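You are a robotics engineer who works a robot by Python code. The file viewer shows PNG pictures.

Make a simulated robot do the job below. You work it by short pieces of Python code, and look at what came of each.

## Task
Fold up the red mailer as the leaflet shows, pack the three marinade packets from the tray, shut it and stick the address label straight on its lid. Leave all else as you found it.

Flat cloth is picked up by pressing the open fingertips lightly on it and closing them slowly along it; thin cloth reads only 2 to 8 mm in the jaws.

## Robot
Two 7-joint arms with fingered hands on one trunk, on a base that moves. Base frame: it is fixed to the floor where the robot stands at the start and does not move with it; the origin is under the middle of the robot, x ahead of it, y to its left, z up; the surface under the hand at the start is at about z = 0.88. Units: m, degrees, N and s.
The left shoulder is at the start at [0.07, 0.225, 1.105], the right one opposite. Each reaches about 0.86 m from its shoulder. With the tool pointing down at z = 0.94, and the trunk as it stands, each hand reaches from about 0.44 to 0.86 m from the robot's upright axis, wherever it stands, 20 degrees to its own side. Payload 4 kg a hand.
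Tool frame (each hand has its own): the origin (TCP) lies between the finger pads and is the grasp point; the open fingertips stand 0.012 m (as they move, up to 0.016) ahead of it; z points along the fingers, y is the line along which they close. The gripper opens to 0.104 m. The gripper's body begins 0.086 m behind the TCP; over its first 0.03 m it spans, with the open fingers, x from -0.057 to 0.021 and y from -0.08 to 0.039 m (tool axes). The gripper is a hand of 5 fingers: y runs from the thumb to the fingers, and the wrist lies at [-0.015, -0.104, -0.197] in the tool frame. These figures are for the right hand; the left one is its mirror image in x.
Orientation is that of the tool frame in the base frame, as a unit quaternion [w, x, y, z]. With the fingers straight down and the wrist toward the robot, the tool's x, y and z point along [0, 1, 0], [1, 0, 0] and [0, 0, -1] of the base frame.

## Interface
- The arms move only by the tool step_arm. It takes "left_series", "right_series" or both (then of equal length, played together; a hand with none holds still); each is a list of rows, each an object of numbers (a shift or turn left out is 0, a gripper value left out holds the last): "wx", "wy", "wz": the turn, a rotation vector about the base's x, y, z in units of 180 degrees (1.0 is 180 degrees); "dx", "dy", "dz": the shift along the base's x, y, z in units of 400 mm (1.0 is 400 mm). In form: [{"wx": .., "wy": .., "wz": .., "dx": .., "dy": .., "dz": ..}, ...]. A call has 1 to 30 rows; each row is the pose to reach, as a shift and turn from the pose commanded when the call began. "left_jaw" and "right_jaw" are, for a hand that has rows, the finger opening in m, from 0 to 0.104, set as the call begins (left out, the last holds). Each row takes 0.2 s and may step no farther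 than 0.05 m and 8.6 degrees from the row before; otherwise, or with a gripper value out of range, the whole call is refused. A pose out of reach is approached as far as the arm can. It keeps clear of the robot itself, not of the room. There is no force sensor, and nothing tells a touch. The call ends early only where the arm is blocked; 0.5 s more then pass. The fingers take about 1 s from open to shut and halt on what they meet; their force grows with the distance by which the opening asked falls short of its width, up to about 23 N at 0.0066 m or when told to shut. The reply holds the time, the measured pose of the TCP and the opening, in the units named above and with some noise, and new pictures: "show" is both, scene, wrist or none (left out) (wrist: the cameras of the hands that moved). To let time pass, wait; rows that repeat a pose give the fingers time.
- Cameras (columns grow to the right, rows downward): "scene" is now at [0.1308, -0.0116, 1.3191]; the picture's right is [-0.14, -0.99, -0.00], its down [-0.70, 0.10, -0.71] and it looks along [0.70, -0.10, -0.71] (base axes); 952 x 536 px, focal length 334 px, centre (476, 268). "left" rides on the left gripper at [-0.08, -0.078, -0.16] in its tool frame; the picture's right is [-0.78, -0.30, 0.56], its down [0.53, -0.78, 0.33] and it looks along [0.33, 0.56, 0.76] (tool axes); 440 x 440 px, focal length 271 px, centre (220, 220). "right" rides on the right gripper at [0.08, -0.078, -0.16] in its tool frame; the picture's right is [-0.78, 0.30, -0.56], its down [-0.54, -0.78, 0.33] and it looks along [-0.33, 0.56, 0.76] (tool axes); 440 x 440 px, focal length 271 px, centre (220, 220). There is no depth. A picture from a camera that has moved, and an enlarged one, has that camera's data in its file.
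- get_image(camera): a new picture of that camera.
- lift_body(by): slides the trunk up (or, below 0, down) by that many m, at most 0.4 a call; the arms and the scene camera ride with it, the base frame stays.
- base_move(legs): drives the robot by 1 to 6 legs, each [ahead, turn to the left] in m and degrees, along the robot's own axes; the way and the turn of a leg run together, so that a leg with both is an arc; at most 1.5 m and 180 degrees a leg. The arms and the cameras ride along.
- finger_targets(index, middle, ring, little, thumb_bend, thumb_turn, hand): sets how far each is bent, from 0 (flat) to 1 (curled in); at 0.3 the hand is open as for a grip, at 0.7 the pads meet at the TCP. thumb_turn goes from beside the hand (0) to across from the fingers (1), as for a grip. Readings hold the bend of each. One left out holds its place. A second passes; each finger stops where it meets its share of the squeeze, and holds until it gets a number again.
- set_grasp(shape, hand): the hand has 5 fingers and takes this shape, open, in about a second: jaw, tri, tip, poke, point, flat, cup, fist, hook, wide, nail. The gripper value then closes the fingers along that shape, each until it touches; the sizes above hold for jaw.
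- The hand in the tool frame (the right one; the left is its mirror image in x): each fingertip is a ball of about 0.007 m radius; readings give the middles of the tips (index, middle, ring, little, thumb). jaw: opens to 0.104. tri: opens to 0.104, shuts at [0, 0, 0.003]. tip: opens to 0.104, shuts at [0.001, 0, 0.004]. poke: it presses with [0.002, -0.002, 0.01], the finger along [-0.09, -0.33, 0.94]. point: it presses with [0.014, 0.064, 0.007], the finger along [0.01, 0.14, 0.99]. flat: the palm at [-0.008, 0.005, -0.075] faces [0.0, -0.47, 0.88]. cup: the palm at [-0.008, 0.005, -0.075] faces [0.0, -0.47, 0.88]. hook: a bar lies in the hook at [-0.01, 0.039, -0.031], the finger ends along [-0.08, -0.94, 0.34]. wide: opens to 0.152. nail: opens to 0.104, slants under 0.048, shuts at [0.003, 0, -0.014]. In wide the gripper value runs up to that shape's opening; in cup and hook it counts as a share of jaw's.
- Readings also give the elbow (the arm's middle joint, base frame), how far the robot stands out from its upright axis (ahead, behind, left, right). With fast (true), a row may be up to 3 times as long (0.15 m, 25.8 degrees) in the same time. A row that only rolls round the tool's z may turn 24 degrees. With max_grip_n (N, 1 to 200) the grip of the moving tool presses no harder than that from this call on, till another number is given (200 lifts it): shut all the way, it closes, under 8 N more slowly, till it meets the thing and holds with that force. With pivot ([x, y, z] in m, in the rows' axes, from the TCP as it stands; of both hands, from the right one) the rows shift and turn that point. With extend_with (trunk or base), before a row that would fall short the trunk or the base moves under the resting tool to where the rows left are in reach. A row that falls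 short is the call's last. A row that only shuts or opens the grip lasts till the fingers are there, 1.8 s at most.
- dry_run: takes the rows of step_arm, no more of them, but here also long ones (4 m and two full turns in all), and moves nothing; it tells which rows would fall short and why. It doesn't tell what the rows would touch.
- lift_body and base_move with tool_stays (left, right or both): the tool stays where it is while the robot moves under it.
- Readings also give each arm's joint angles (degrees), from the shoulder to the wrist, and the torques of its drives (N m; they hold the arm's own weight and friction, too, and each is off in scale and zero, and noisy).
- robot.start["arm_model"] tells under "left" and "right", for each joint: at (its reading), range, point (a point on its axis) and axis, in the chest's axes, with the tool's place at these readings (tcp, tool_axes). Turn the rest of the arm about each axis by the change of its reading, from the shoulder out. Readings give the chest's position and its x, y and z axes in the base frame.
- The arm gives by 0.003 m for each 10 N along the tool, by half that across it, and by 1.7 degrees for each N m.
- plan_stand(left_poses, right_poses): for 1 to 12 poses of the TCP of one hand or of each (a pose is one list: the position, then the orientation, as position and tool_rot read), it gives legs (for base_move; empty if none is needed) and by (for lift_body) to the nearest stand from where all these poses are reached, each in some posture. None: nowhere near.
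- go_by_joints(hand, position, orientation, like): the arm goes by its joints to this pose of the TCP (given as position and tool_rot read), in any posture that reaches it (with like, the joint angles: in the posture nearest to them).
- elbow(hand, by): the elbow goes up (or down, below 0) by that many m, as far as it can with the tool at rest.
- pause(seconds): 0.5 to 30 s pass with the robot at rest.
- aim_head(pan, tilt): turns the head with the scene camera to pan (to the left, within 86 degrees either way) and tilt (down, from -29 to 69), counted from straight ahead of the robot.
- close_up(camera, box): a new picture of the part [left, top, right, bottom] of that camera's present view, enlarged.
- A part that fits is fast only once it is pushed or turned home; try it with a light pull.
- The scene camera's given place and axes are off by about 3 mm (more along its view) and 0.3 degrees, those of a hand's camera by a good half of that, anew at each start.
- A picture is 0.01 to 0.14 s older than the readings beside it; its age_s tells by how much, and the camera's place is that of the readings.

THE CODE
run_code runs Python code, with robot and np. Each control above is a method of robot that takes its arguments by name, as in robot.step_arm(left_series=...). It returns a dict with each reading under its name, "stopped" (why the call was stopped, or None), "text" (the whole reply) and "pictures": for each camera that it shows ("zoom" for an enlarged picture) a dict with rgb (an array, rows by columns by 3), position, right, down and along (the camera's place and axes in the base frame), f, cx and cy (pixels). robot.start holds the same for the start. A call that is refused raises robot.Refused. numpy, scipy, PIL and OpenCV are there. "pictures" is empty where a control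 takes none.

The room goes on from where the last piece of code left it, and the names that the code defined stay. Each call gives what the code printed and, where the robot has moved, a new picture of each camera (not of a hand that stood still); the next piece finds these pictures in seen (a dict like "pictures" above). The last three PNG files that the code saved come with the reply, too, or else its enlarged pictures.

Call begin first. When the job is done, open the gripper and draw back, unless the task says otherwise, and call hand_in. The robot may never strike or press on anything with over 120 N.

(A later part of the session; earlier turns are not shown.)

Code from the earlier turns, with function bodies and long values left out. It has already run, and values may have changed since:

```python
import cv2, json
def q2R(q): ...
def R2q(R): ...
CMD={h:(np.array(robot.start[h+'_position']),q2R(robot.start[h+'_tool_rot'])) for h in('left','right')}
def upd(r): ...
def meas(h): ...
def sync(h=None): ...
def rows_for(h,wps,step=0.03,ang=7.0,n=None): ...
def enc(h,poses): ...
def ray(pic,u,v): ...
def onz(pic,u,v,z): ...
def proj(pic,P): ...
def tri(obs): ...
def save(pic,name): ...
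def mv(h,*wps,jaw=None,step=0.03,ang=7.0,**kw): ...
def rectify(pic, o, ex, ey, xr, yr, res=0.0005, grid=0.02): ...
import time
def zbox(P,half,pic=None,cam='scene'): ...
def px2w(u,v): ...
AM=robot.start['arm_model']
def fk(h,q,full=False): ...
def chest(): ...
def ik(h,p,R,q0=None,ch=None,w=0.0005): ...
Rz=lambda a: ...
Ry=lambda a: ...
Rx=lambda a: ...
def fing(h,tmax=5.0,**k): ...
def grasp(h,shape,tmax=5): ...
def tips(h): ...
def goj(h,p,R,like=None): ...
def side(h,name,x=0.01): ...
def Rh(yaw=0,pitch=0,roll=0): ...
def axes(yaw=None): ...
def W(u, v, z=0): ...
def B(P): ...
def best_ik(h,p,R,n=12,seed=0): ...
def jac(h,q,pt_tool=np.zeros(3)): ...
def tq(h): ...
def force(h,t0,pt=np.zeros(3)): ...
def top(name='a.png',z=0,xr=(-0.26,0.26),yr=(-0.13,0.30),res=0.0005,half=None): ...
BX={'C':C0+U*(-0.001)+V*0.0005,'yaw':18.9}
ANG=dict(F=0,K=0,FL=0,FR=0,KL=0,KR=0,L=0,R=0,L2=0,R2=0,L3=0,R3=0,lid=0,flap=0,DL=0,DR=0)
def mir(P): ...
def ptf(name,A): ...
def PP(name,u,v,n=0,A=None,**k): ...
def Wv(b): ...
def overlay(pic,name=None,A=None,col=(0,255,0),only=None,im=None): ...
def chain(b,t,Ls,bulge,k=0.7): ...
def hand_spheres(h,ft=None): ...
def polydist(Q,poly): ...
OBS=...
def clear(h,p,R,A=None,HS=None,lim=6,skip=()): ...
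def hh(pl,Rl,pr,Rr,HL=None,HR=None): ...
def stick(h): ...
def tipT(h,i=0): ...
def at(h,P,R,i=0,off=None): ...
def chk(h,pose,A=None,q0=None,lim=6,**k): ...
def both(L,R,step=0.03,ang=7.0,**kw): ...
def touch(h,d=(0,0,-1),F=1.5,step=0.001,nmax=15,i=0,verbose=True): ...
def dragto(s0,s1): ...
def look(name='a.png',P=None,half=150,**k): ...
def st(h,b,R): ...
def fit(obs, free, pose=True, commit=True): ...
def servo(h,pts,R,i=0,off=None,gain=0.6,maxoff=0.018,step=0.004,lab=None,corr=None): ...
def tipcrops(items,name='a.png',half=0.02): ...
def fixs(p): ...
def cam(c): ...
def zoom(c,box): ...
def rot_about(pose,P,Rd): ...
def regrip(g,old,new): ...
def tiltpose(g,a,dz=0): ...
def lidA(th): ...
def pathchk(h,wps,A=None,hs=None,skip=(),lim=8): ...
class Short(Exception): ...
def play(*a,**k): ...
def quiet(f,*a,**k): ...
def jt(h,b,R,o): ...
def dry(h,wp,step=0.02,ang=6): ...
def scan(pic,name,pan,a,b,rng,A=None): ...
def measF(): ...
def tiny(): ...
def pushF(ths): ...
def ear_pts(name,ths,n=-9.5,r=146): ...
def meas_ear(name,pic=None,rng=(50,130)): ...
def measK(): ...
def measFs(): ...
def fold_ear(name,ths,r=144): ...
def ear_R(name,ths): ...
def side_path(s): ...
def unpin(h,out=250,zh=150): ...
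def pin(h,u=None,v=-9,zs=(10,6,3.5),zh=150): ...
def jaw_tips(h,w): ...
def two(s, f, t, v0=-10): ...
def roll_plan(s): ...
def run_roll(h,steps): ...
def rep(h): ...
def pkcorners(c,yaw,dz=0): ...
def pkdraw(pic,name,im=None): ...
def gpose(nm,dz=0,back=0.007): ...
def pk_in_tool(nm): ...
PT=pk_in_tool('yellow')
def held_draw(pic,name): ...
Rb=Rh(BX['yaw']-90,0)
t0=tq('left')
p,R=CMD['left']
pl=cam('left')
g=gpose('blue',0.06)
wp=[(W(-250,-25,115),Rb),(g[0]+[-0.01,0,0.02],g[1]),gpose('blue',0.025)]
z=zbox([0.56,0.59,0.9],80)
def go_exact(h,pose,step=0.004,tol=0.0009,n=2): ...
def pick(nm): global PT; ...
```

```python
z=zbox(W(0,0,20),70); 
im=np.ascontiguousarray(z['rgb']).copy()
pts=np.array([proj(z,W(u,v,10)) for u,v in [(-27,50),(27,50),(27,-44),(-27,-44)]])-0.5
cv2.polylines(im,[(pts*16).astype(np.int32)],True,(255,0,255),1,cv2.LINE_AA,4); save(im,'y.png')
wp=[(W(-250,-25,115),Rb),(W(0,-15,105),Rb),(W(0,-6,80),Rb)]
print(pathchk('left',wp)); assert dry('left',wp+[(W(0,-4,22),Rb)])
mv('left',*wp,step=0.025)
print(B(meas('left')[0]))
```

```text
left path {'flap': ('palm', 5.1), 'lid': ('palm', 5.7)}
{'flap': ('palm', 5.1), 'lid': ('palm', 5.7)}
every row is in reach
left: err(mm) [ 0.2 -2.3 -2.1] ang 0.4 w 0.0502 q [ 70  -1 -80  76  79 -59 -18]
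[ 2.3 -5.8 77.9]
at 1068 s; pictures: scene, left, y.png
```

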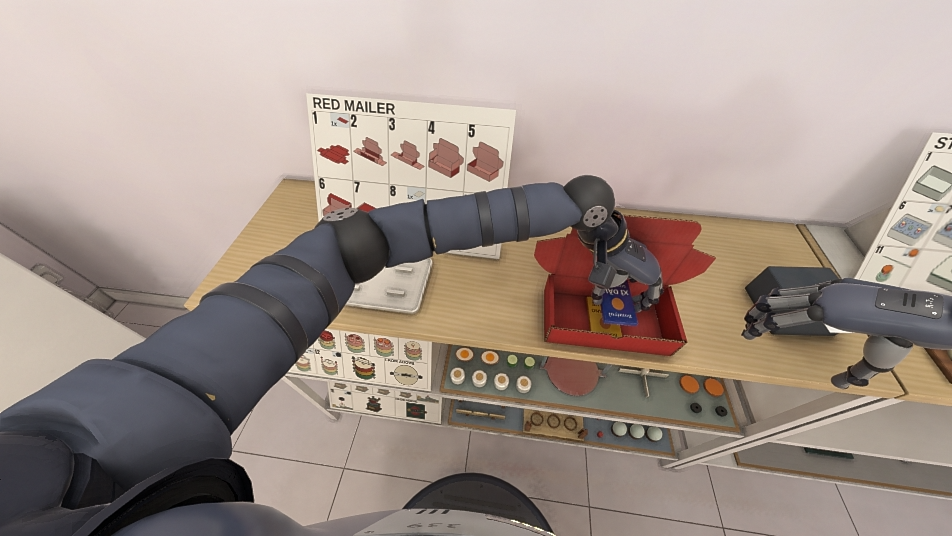

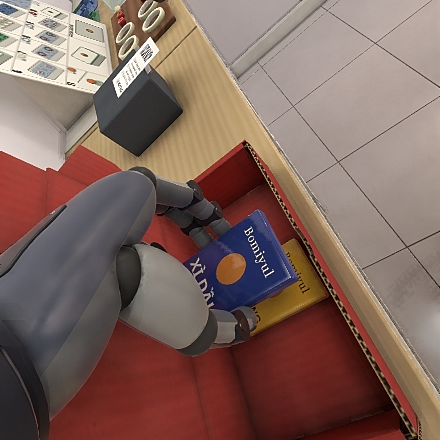

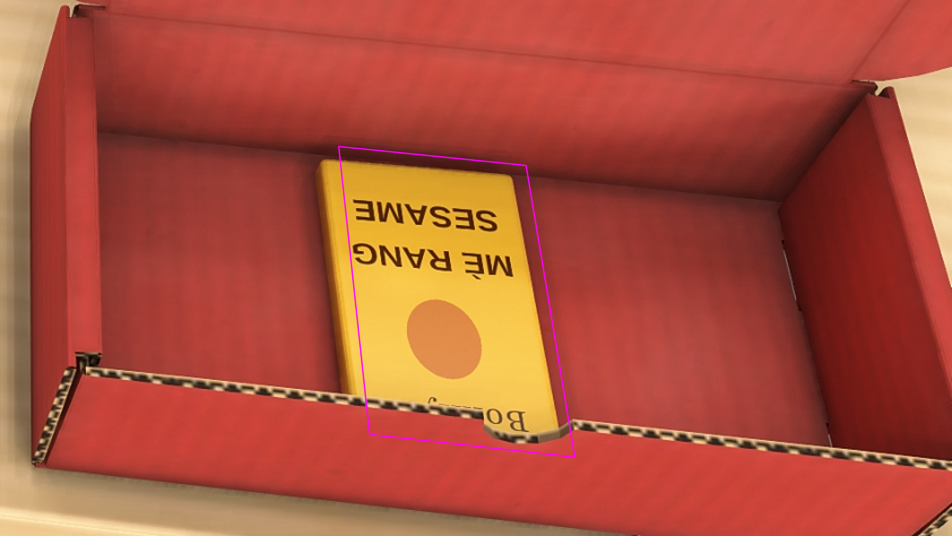

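```python
def place(zt,u=-2.5,v=-3.5):
    sync('left')
    go_exact('left',(W(u,v,zt+25),Rb),step=0.01,n=1); sync('left')
    go_exact('left',(W(u,v,zt+6),Rb),step=0.006,n=1); t0=tq('left'); sync('left')
    for zz in (zt+2,zt,zt-1.5,zt-3):
        quiet(mv,'left',W(u,v,zz),step=0.003); b=B(meas('left')[0]); f=force('left',t0); print(zz,b,f.round(1))
        if f[2]>1.8: break
    p,R=CMD['left']; play(L=[(p,R)]*4,lj=0.066)
    mv('left',W(u,v-2,zt+20),step=0.008)
    mv('left',W(0,-15,105),step=0.02)
place(22.5)
g=gpose('green',0.06)
wp=[(W(-250,-25,115),Rb),(g[0]+[-0.01,0,0.02],g[1]),gpose('green',0.025)]
print(pathchk('left',wp)); assert dry('left',wp+[gpose('green',0)])
mv('left',*wp,step=0.025)
print(tips('left').round(4))
z=zbox(W(0,0,20),70); save(z['rgb'],'z0.png')
z=zbox([0.55,0.66,0.9],80); pkdraw(z,'z.png')
```

```text
err [-0.3  0.1  0.5]
err [ 0.3 -0.5 -0.3]
24.5 [-5.  -3.7 24.7] [0.2 0.2 0.7]
22.5 [-3.5 -3.7 22.9] [0.3 0.2 0.8]
21.0 [-3.5 -3.  20.8] [0.2 0.7 1.3]
19.5 [-3.3 -3.4 20.9] [0.2 0.4 2.3]
left: err(mm) [0.  0.8 0.9] ang 0.1 w 0.0675 q [ 65  -1 -82  72  77 -55 -22]
left: err(mm) [-1.2  0.8 -0.3] ang 0.2 w 0.0675 q [ 66   0 -81  75  77 -57 -20]
left: err(mm) [0.4 0.3 0.6] ang 0.1 w 0.0676 q [ 72   0 -78  79  79 -62 -14]
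left path {'tray': ('idx3', 13.8)}
{'tray': ('idx3', 13.8)}
every row is in reach
left: err(mm) [-3.1  0.2 -1.1] ang 0.4 w 0.0676 q [ 54  71 -63  79 118 -71 -81]
[[0.5364 0.6318 0.9249]
 [0.5551 0.6351 0.9257]
 [0.5604 0.6842 0.9831]
 [0.5715 0.6897 0.991 ]
 [0.5292 0.7127 0.9261]]
at 1084 s; pictures: scene, left, z0.png, z.png
```

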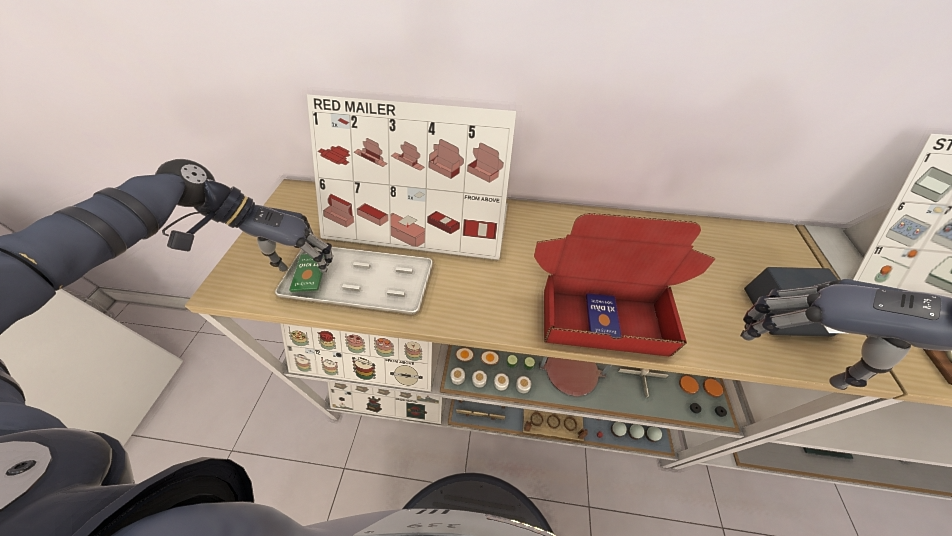

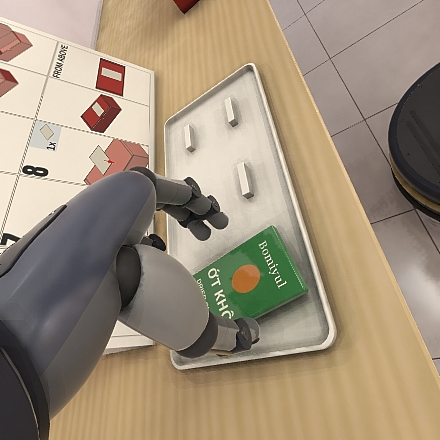

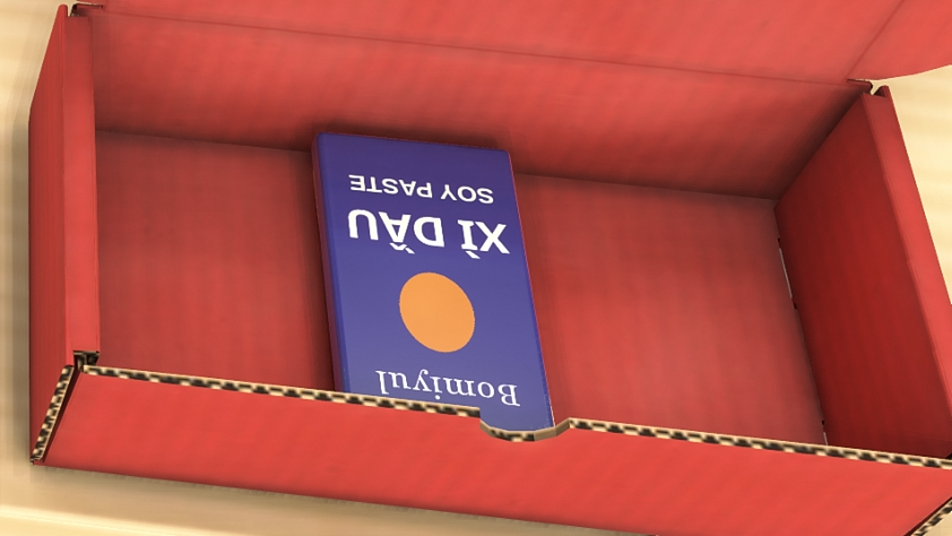

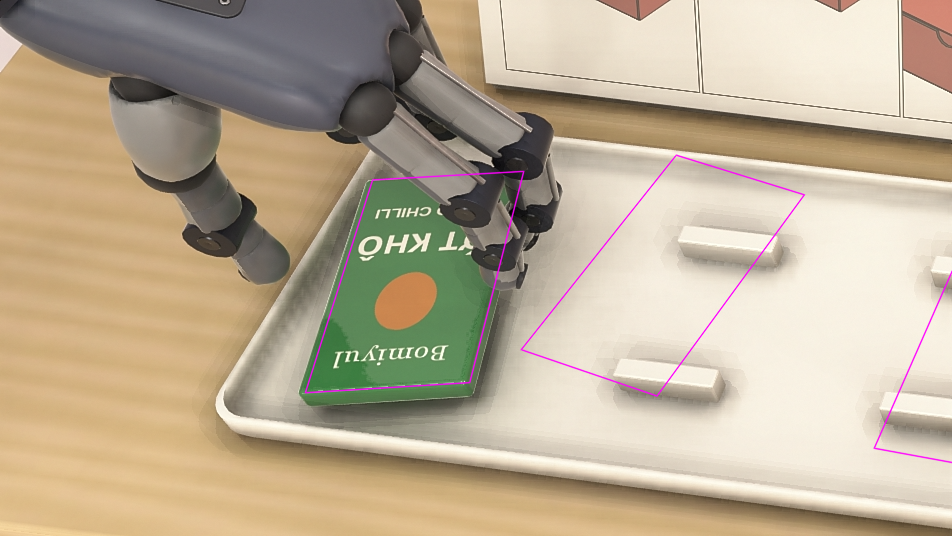

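```python
pick('green')
```

```text
err [ 0.9 -1.1 -0.6]
err [ 0.3 -0.3 -0.1]
[[0.5399 0.6313 0.9   ]
 [0.5586 0.6347 0.9008]
 [0.5639 0.6832 0.9587]
 [0.575  0.6886 0.9667]
 [0.5325 0.7122 0.902 ]] [ 0.1 -0.1  0.2]
left: err(mm) [-0.   0.4  0.9] ang 0.2 w 0.049 q [ 52  69 -63  77 117 -69 -82]
0.049 [[0.5385 0.6406 0.8997]
 [0.556  0.6446 0.8997]
 [0.5642 0.6828 0.9669]
 [0.574  0.6865 0.9732]
 [0.5334 0.7066 0.901 ]]
[[ 0.0536 -0.0273 -0.0003]
 [ 0.0536  0.0267 -0.0005]
 [-0.0404  0.0266 -0.0005]
 [-0.0404 -0.0274 -0.0003]]
left: err(mm) [-1.4  0.3 -0.6] ang 0.1 w 0.049 q [ 52  70 -63  79 116 -70 -81]
left: err(mm) [-0.3  0.8  0.5] ang 0.2 w 0.049 q [ 56  74 -60  89 116 -73 -72]
at 1092 s; pictures: scene, left, z.png, l.png
```

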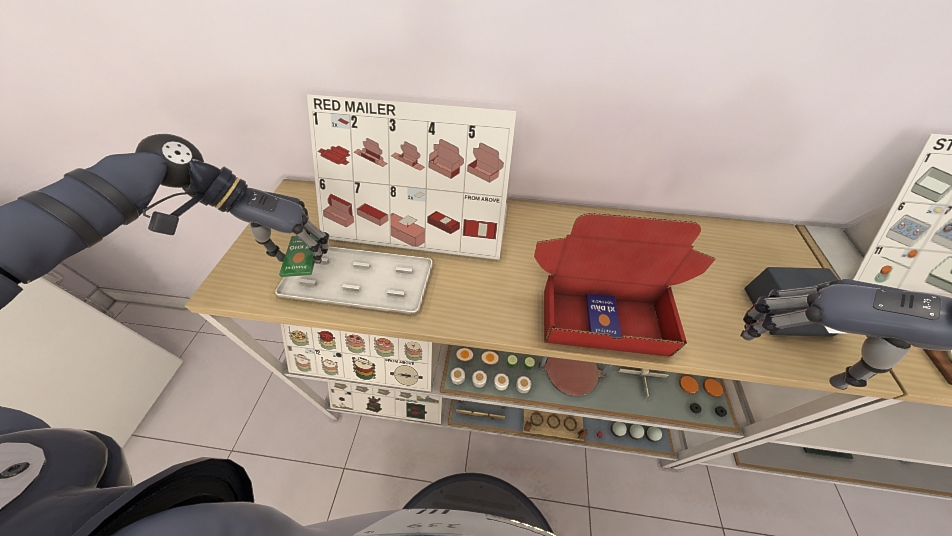

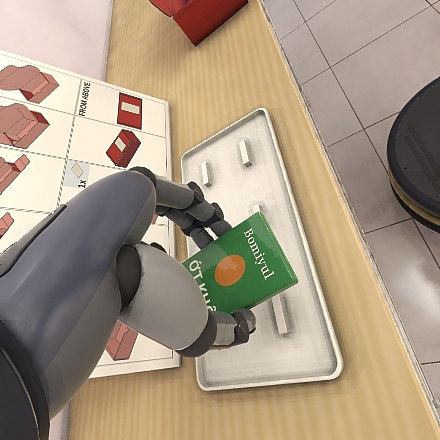

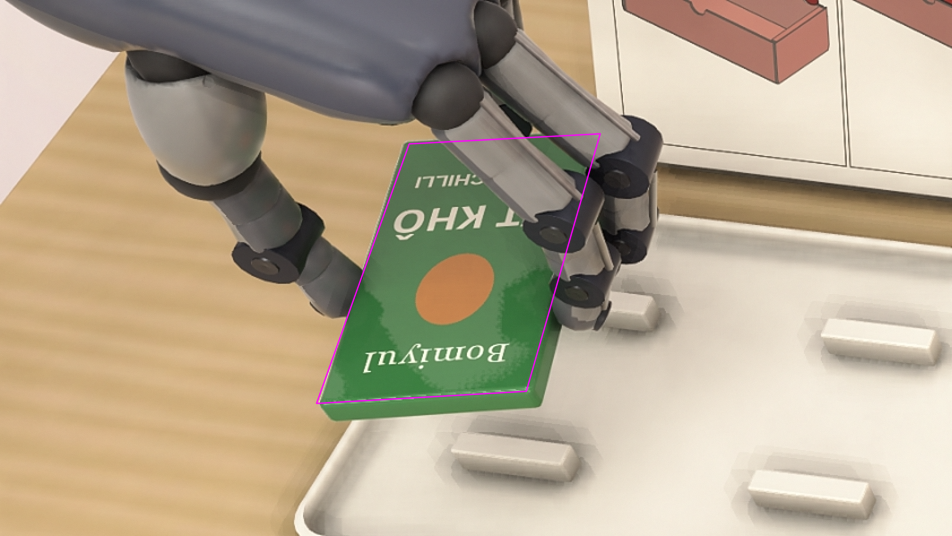

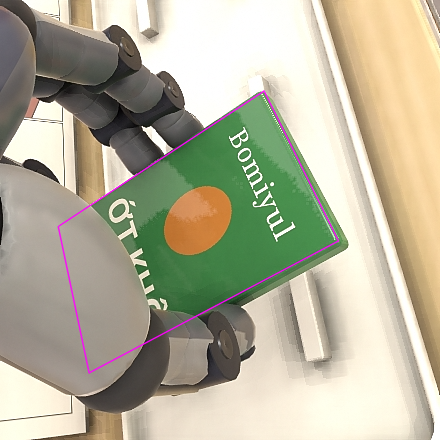

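```python
wp=[(W(-250,-25,115),Rb),(W(0,-15,105),Rb),(W(0,-6,80),Rb)]
print(pathchk('left',wp)); assert dry('left',wp+[(W(0,-4,32),Rb)])
mv('left',*wp,step=0.025)
place(31.5)
mv('left',(W(-60,-60,150),Rb),(W(-150,-120,170),Rh(-60,0)),step=0.025)
z=zbox(W(0,0,20),70); save(z['rgb'],'z0.png')
z=zoom('scene',[305,170,515,265]); save(z['rgb'],'z.png')
```

```text
left path {'flap': ('palm', 5.1), 'lid': ('palm', 5.7)}
{'flap': ('palm', 5.1), 'lid': ('palm', 5.7)}
every row is in reach
left: err(mm) [ 0.9 -1.2 -0.9] ang 0.1 w 0.0495 q [ 70  -1 -80  76  79 -59 -18]
err [-0.3  0.7 -0.3]
err [-0.7 -0.2  1.3]
33.5 [-4.1 -4.1 32.3] [ 0.1  0.1 -0.4]
31.5 [-3.8 -4.  30.4] [ 0.1 -0.  -0.2]
30.0 [-3.1 -2.8 29.4] [0.1 0.5 0.3]
28.5 [-2.6 -2.6 28.4] [ 0.3  0.3 -0. ]
left: err(mm) [0.9 0.1 0. ] ang 0.0 w 0.0655 q [ 65  -1 -81  72  77 -56 -22]
left: err(mm) [-1.3  2.1  0.3] ang 0.0 w 0.0655 q [ 67   0 -80  75  77 -58 -20]
left: err(mm) [-0.7  2.4  0.4] ang 0.0 w 0.0655 q [ 72   0 -79  80  79 -61 -15]
left: err(mm) [ 1.3  1.  -0.2] ang 0.4 w 0.0655 q [ 74  25 -76 131  59 -77  44]
at 1108 s; pictures: scene, left, z0.png, z.png
```

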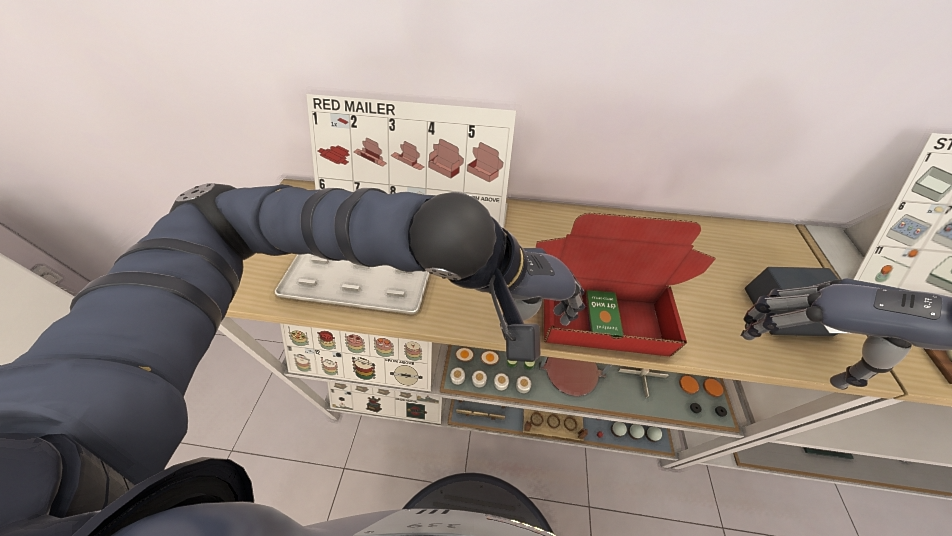

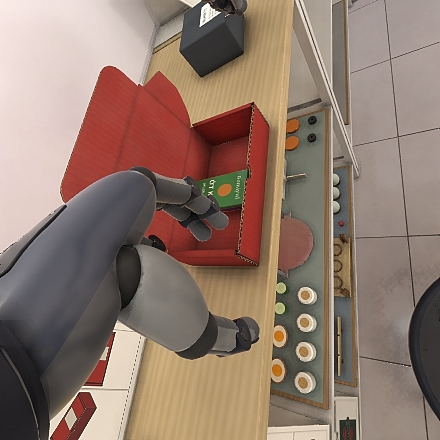

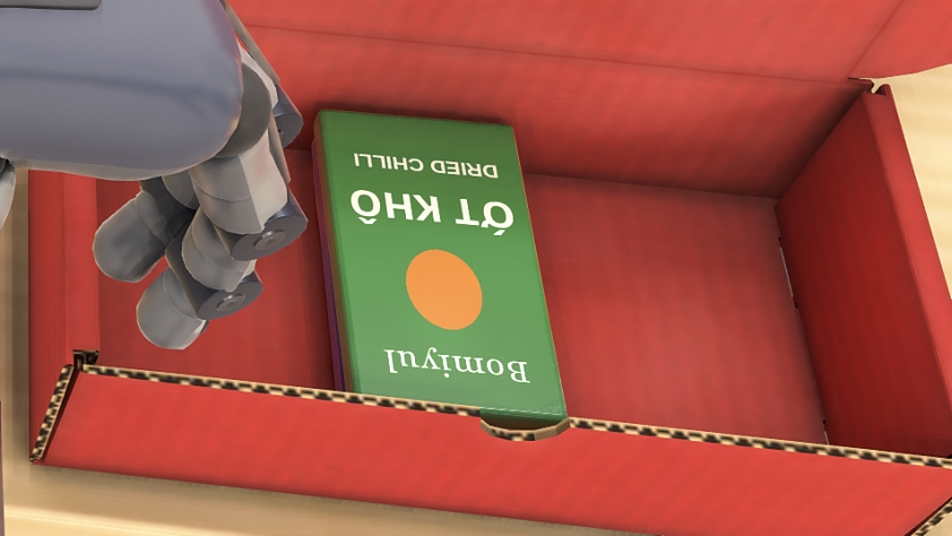

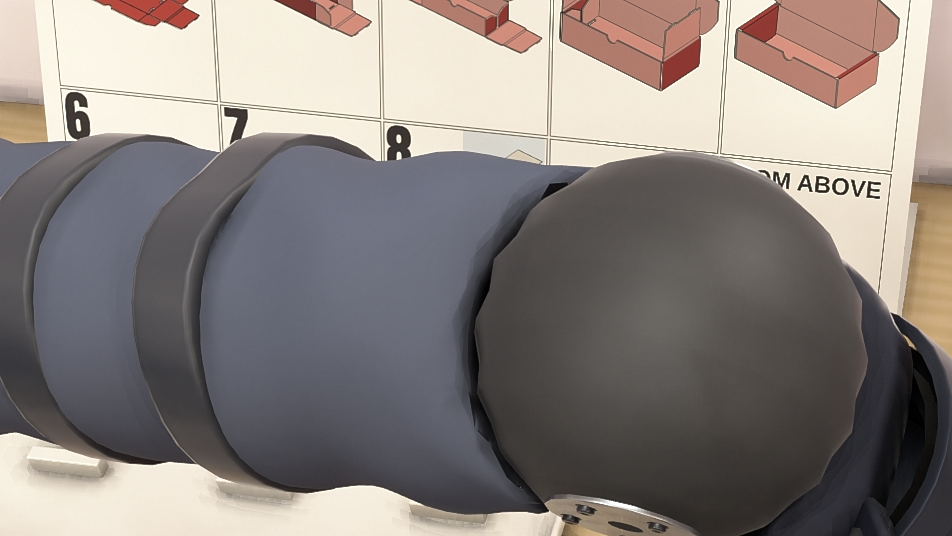

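```python
wp=[(np.array([0.40,0.45,1.05]),Rh(-40,0)),(np.array([0.40,0.72,1.03]),Rh(-10,0))]
assert dry('left',wp); mv('left',*wp)
z=zoom('scene',[312,172,432,250]); save(z['rgb'],'z0.png')
z=zoom('scene',[385,180,510,255]); save(z['rgb'],'z1.png')
z=zoom('scene',[308,100,518,190]); save(z['rgb'],'z2.png')
```

```text
left hand would fall short: row 7, 8, 9, 10, 11, 12, 13, 14, 15, 16, 17, 18, 19, 20, 21, 22, 23 (row 7: joint 4 at its end (1 is at the shoulder); short by 0.014 m and 1.0 degrees; another posture of the arm reaches the last pose; with extend_with the robot looks for a place from which the rows are in reach)
Traceback (most recent call last):
  File "code121", line 2, in <module>
    assert dry('left',wp); mv('left',*wp)
           ~~~^^^^^^^^^^^
AssertionError
at 1108 s; pictures: scene
```

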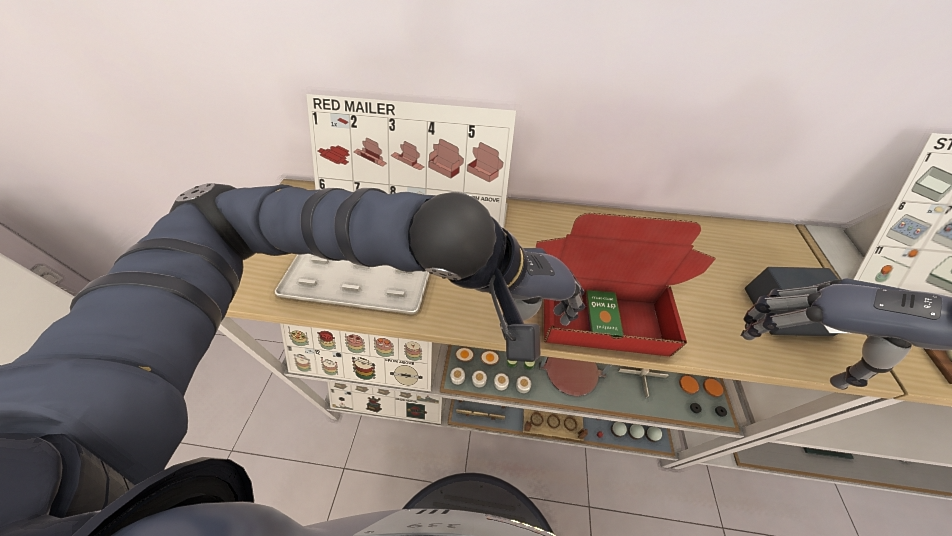

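```python
wp=[(np.array([0.46,0.45,1.03]),Rh(-70,0)),(np.array([0.45,0.76,1.02]),Rh(-60,0))]
print(pathchk('left',wp)); assert dry('left',wp); mv('left',*wp)
z=zoom('scene',[312,172,432,250]); save(z['rgb'],'z0.png')
z=zoom('scene',[385,180,510,255]); save(z['rgb'],'z1.png')
z=zoom('scene',[308,100,518,190]); save(z['rgb'],'z2.png')
```

```text
left path {}
{}
every row is in reach
left: err(mm) [-0.8 -0.8  0.5] ang 0.3 w 0.0655 q [ 57  97 -66  93 129 -67 -74]
at 1113 s; pictures: scene, left, z0.png, z1.png, z2.png
```

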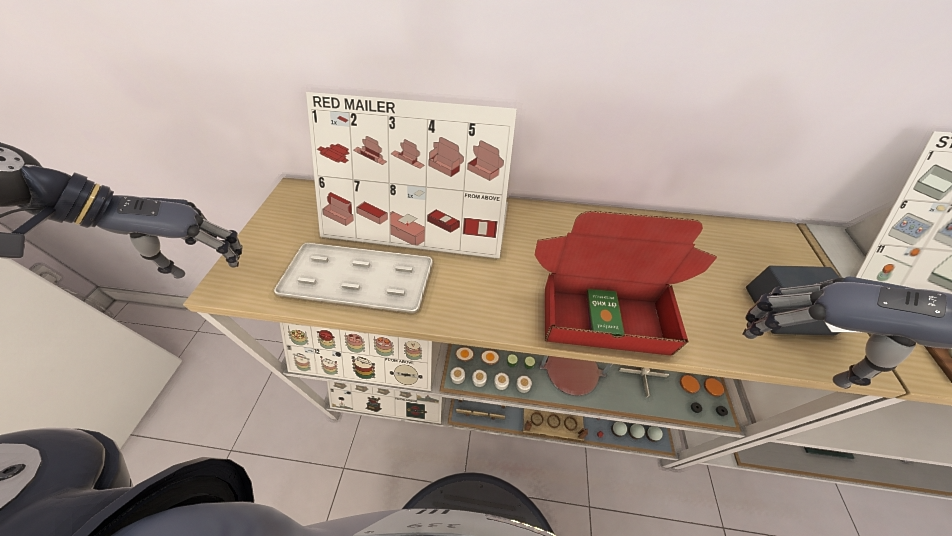

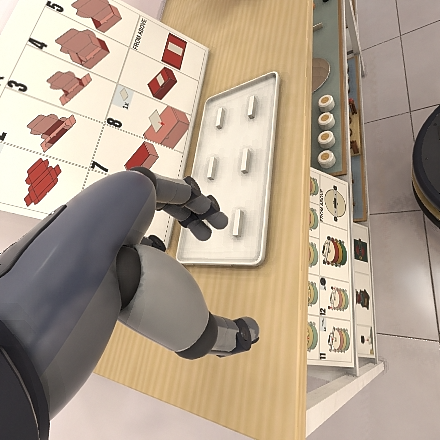

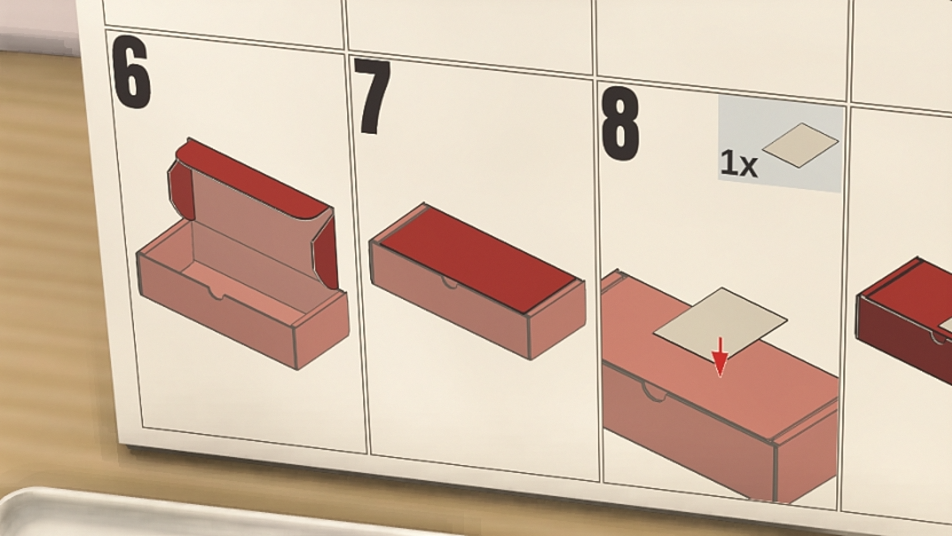

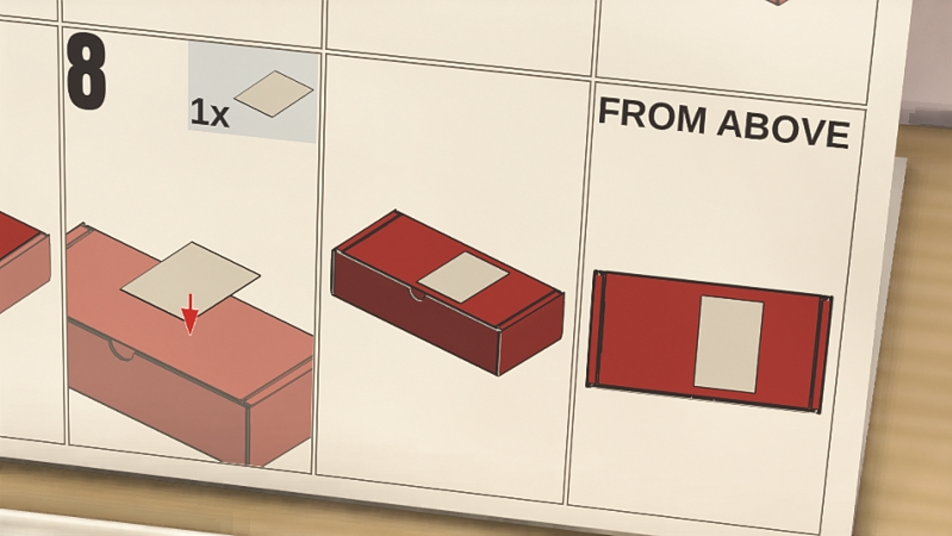

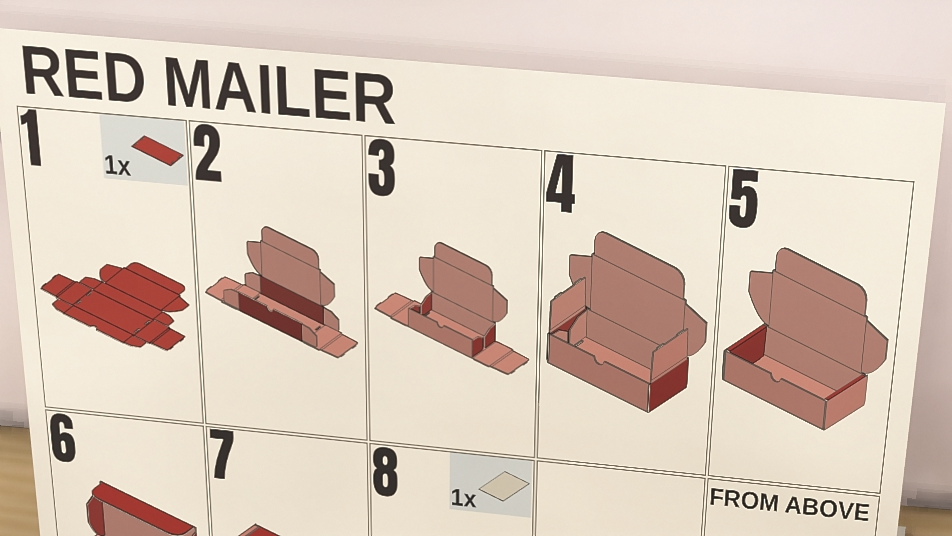

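```python
print(np.array(AM['left']['range']),np.array(AM['right']['range']))
def Rside(h,psi=0,down=0,tw=0):
    s=1 if h=='right' else -1
    return Rh(BX['yaw']-s*psi,0,s*(90-down))*Rz(tw)
def fo(h,w,i=1): return jaw_tips(h,w)[i]
y0=BX['yaw']
POS={'left':{'P1':(W(-89,57,148),Rside('left',0,10)),
             'P4a':at('left',W(-140,66,111),Rside('left',0,10),off=fo('left',0.1)),
             'P4b':at('left',W(-85,21,111),Rside('left',20,10),off=fo('left',0.1)),
             'P5':(W(-2,-24,11),Rh(y0-90,0)),
             'P7':(W(-95,0,25),Rside('left',0,45))},
     'right':{'P2a':at('right',W(-55,68,205),Rh(y0,-45),off=fo('right',0.1)),
              'P2b':at('right',W(-55,20,166),Rh(y0,-45),off=fo('right',0.1)),
              'P3':(W(-2,-24,11),Rh(y0+90,0)),
              'P6a':at('right',W(140,66,111),Rside('right',0,10),off=fo('right',0.1)),
              'P6b':at('right',W(85,21,111),Rside('right',20,10),off=fo('right',0.1)),
              'P8':(W(0,-40,95),Rh(y0,-35)),'P9':(W(0,-40,65),Rh(y0,-5))}}
Q0={'left':[[55,60,-55,100,90,-70,-30],[30,30,-30,90,0,0,0]],'right':[[63,55,-80,100,95,-55,-40],[30,30,-30,90,0,0,0]]}
def ev(c,verbose=False):
    ch=(np.array(c),np.eye(3)); m=[]
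    for h in POS:
        rg=np.array(AM[h]['range'])
        for n,(p,R) in POS[h].items():
            best=(-99,None)
            for q0 in Q0[h]:
                q,e1,e2=ik(h,p,R,q0,ch=ch); mg=np.minimum(q-rg[:,0],rg[:,1]-q).min()-e1*1000-e2*2
                if mg>best[0]: best=(mg,q)
            m.append((round(best[0]),n))
            if verbose: print(n,round(best[0]),None if best[1] is None else best[1].round())
    return sorted(m)[:4]
t=time.time()
for c in [(0.0,0.05,1.245),(0.0,0.05,1.17),(-0.04,0.05,1.17),(-0.04,0.05,1.245),(-0.08,0.05,1.17),(0.04,0.05,1.245)]:
    print(c,ev(c),round(time.time()-t,1))
```

```text
[[ -66.  170.]
 [ -23.  147.]
 [-147.  147.]
 [   2.  144.]
 [-164.  164.]
 [-115.  115.]
 [-172.  172.]] [[ -66.  170.]
 [ -23.  147.]
 [-147.  147.]
 [   2.  144.]
 [-164.  164.]
 [-115.  115.]
 [-172.  172.]]
(0.0, 0.05, 1.245) [(15, 'P9'), (20, 'P4b'), (21, 'P6b'), (22, 'P8')] 7.8
(0.0, 0.05, 1.17) [(9, 'P9'), (11, 'P4b'), (12, 'P6b'), (12, 'P8')] 14.6
(-0.04, 0.05, 1.17) [(14, 'P9'), (18, 'P2b'), (18, 'P4b'), (18, 'P8')] 20.9
(-0.04, 0.05, 1.245) [(20, 'P9'), (25, 'P2a'), (26, 'P4b'), (27, 'P2b')] 27.4
(-0.08, 0.05, 1.17) [(20, 'P9'), (23, 'P8'), (25, 'P2b'), (26, 'P2a')] 34.4
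(0.04, 0.05, 1.245) [(10, 'P9'), (14, 'P4b'), (15, 'P6b'), (16, 'P8')] 41.5
at 1113 s; pictures: none, as the robot has not moved
```

```python
wl=[(np.array([0.44,0.60,1.10]),Rh(-75,0)),(np.array([0.42,0.40,1.15]),Rh(-80,0))]
wr=[(np.array([0.40,-0.02,1.12]),Rh(70,0)),(np.array([0.41,0.14,1.15]),Rh(80,0))]
print(pathchk('left',wl),pathchk('right',wr)); assert dry('left',wl) and dry('right',wr)
both(wl,wr)
r=upd(robot.lift_body(by=0.1)); r=upd(robot.pause(seconds=0.5)); sync()
for k in ['left_position','right_position','left_elbow','right_elbow','stands out','chest position','robot x, y, heading']: print(k,r[k])
```

```text
left path {}
right path {}
{} {}
every row is in reach
every row is in reach
left: err(mm) [ 0.1  0.4 -1. ] ang 0.2 w 0.0655 q [ 81  60 -59 129 108 -75 -10]
right: err(mm) [ 0.4 -1.5 -0.1] ang 0.4 w 0.0834 q [106  63 -86 130 115 -63 -13]
left_position [0.4185, 0.4014, 1.2482]
right_position [0.4109, 0.1376, 1.2512]
left_elbow [0.2967, 0.7675, 1.3315]
right_elbow [0.2744, -0.2447, 1.3957]
stands out [0.437, 0.27, 0.576, 0.575]
chest position [0.0475, 0.2681, 1.3465]
robot x, y, heading [0.0471, 0.269, -0.2]
at 1119 s; pictures: scene, right, left
```

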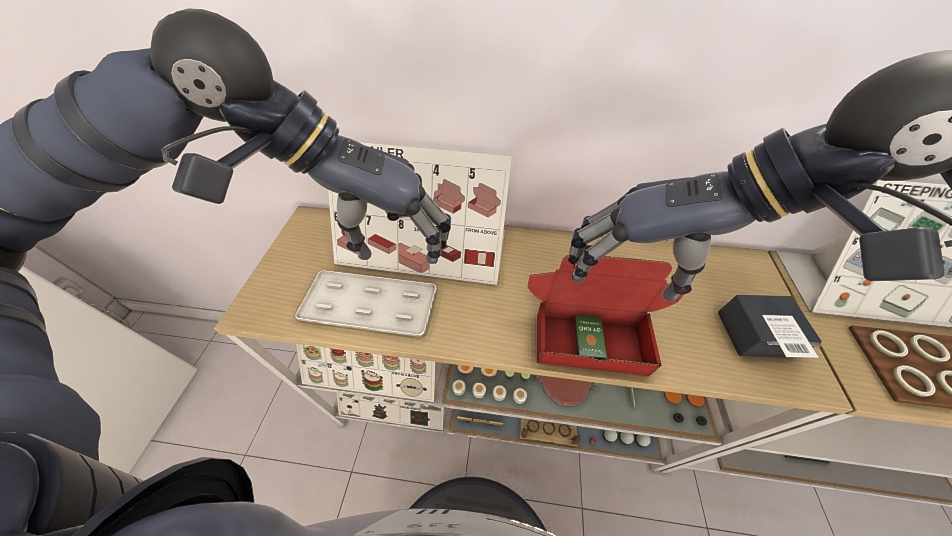

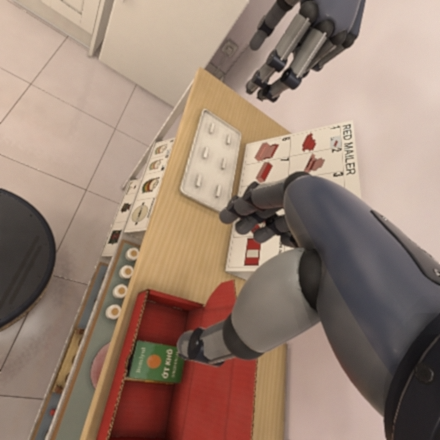

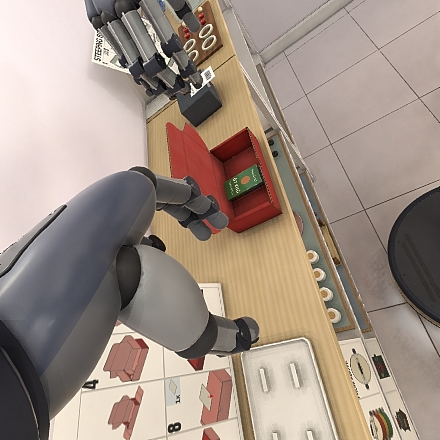

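```python
r=upd(robot.base_move(legs=[[0,65.2],[-0.2416,0],[0,-65]])); print(r['text'].split('\n')[0]); print(r['robot x, y, heading'])
r=upd(robot.lift_body(by=-0.1)); r=upd(robot.aim_head(pan=0,tilt=45)); r=upd(robot.pause(seconds=0.5)); sync()
for k in ['left_position','right_position','chest position','robot x, y, heading']: print(k,r[k])
z=look('z.png',W(0,20,90),120)
```

```text
time_s: 1127.1
[-0.0563, 0.0539, -1.3]
left_position [0.3192, 0.177, 1.1493]
right_position [0.3045, -0.086, 1.1504]
chest position [-0.0562, 0.0522, 1.2438]
robot x, y, heading [-0.0563, 0.0539, -1.3]
at 1131 s; pictures: scene, right, left, z.png
```

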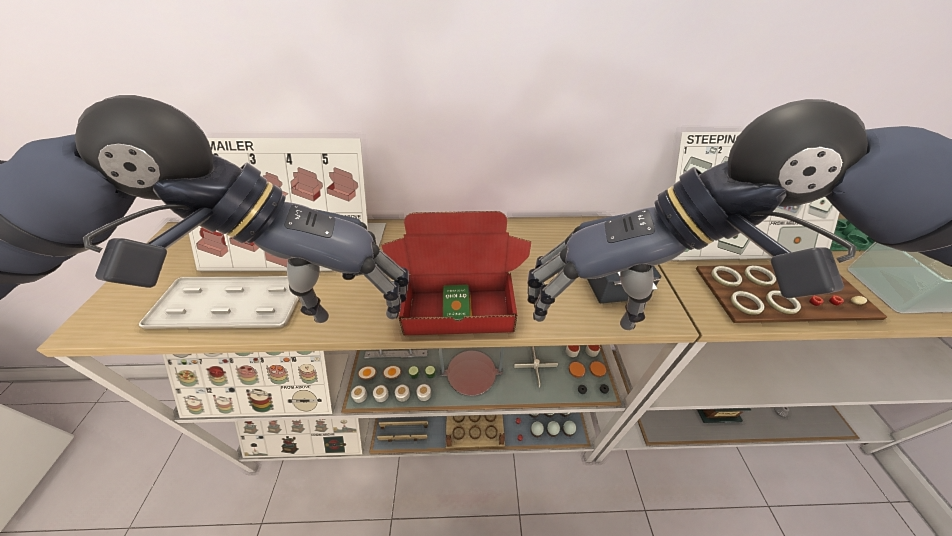

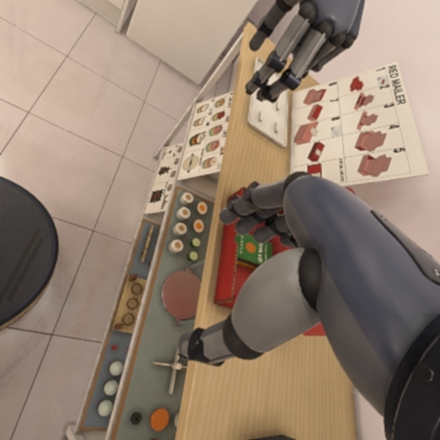

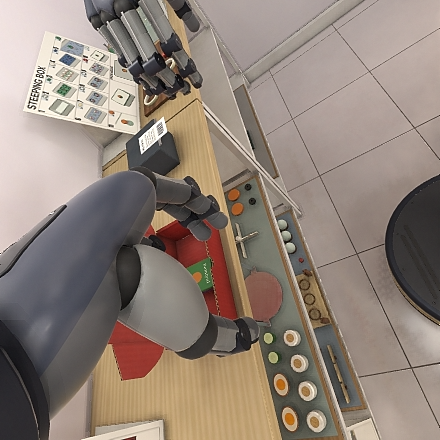

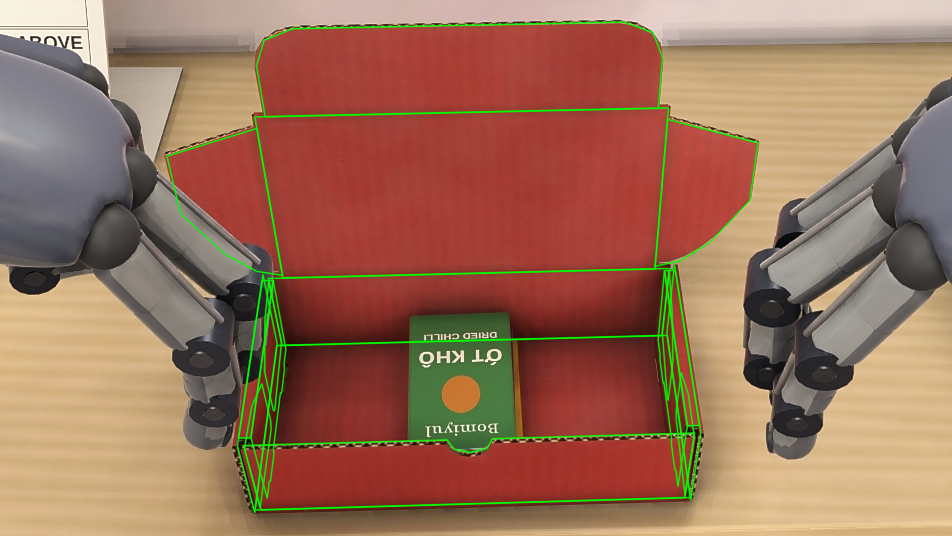

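```python
grasp('left','jaw')
p,R=CMD['left']; p2,R2=CMD['right']; sync()
play(L=[CMD['left']]*3,R=[CMD['right']]*3,lj=0.045,rj=0.104,max_grip_n=200)
Rl=Rside('left',0,0,tw=0)
print('tool axes in box frame',[np.round([Rl.apply(e)@axes()[0],Rl.apply(e)@axes()[1],Rl.apply(e)[2]],2) for e in np.eye(3)])
c=PP('lid',-89,112.5+91,0); print(c)
tilt=90-(ANG['K']+ANG['lid']); print('lid leans back',tilt)
Rl=Rside('left',0,0,tw=-tilt+2); print('tool x',np.round([Rl.apply([1,0,0])@axes()[1],Rl.apply([1,0,0])[2]],3))
gL=(Wv(c),Rl)
hsL=hand_spheres('left',jaw_tips('left',0.003))
print(clear('left',*gL,HS=hsL,lim=15)); print(clear('left',*gL,lim=15))
Rr=Rh(BX['yaw'],-25); oM=tipT('right',1)
for th in (0,20,40,60,80,100,105):
    pr=at('right',Wv(PP('flap',-60,221+38,-8.5,flap=th)),Rr,off=oM)
    print(th,B(pr[0]),clear('right',*pr,A={'flap':th},lim=8),hh(*gL,*pr,HL=hsL))
```

```text
left: err(mm) [-1.4 -0.1 -0.8] ang 0.1 w 0.0448 q [ 82  60 -60 128 109 -75 -10]
right: err(mm) [-2.5  1.1  1.1] ang 0.0 w 0.0994 q [107  63 -87 130 116 -63 -12]
tool axes in box frame [array([-0.,  0., -1.]), array([-0.,  1.,  0.]), array([ 1.,  0., -0.])]
[-89.      59.4227 146.8912]
lid leans back 2.7114660434041156
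tool x [-0.012 -1.   ]
{'lid': ('lit3', -0.4), 'flap': ('idx3', 5.5), 'DL': ('lit3', -0.4)}
{}
0 [-70.9  14.9 180.9] {'flap': ('idx3', -8.6)} (37.1, 'idx3', 'idx3')
20 [-70.9   1.5 182.1] {'flap': ('idx3', -5.3)} (39.6, 'idx3', 'idx3')
40 [-70.9 -11.6 178.7] {'flap': ('idx3', -1.3)} (40.1, 'th3', 'idx3')
60 [-70.9 -22.7 171. ] {'flap': ('mid3', 0.1)} (35.3, 'th3', 'idx3')
80 [-70.9 -30.6 160. ] {'flap': ('mid3', 0.1)} (29.3, 'th3', 'idx3')
100 [-70.9 -34.1 146.9] {'flap': ('mid3', 0.1)} (22.5, 'th3', 'idx3')
105 [-70.9 -34.3 143.5] {'flap': ('mid3', 0.1)} (20.8, 'th3', 'idx3')
at 1139 s; pictures: scene, right, left
```

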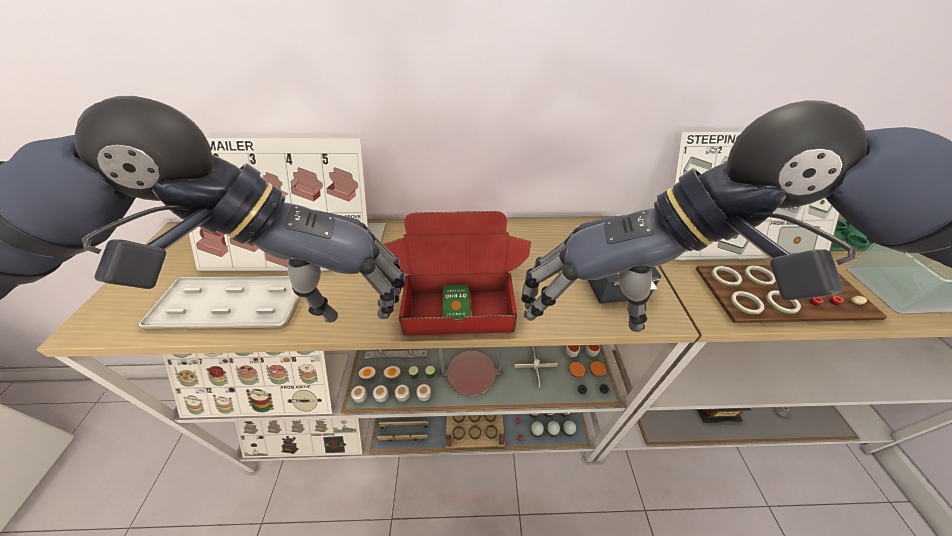

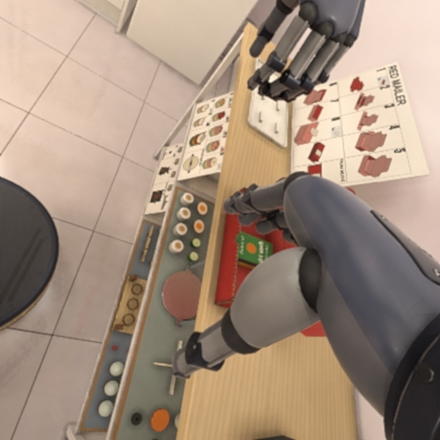

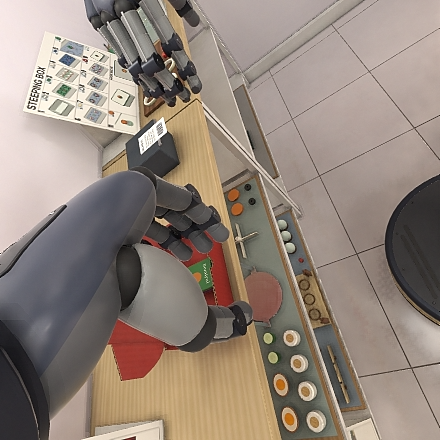

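```python
OBS['leaf']=([0.643,0.283,0.88],[0.84,0.72,0.93]); OBS['leaf2']=([0.672,0.283,0.93],[0.84,0.72,0.99]); OBS['leaf3']=([0.708,0.283,0.99],[0.84,0.72,1.05]); OBS['leaf4']=([0.745,0.283,1.05],[0.84,0.72,1.16])
r=upd(robot.pause(seconds=0.5)); sync()
wl=[(W(-180,-90,230),Rside('left',0,45)),(W(-180,20,160),Rside('left',0,10)),(W(-175,59.4,147),Rl)]
pathchk('left',wl+[gL]); assert dry('left',wl+[gL])
mv('left',*wl,step=0.025)
go_exact('left',(W(-135,59.4,147),Rl),step=0.01)
print(B(tips('left')))
z=look('z.png',W(-60,40,120),110); overlay(cam('left'),'l.png')
```

```text
left path {}
every row is in reach
left: err(mm) [-0.2  0.4 -0.5] ang 0.2 w 0.0448 q [ 32  43 -32  73 143 -41  -3]
err [-0.5 -0.1 -0.9]
[[-131.    88.4  151.9]
 [-130.3   87.2  134.6]
 [-134.5   89.2  117.1]
 [-146.4   89.9  102.8]
 [-132.2   29.1  146.1]]
at 1147 s; pictures: scene, left, z.png, l.png
```

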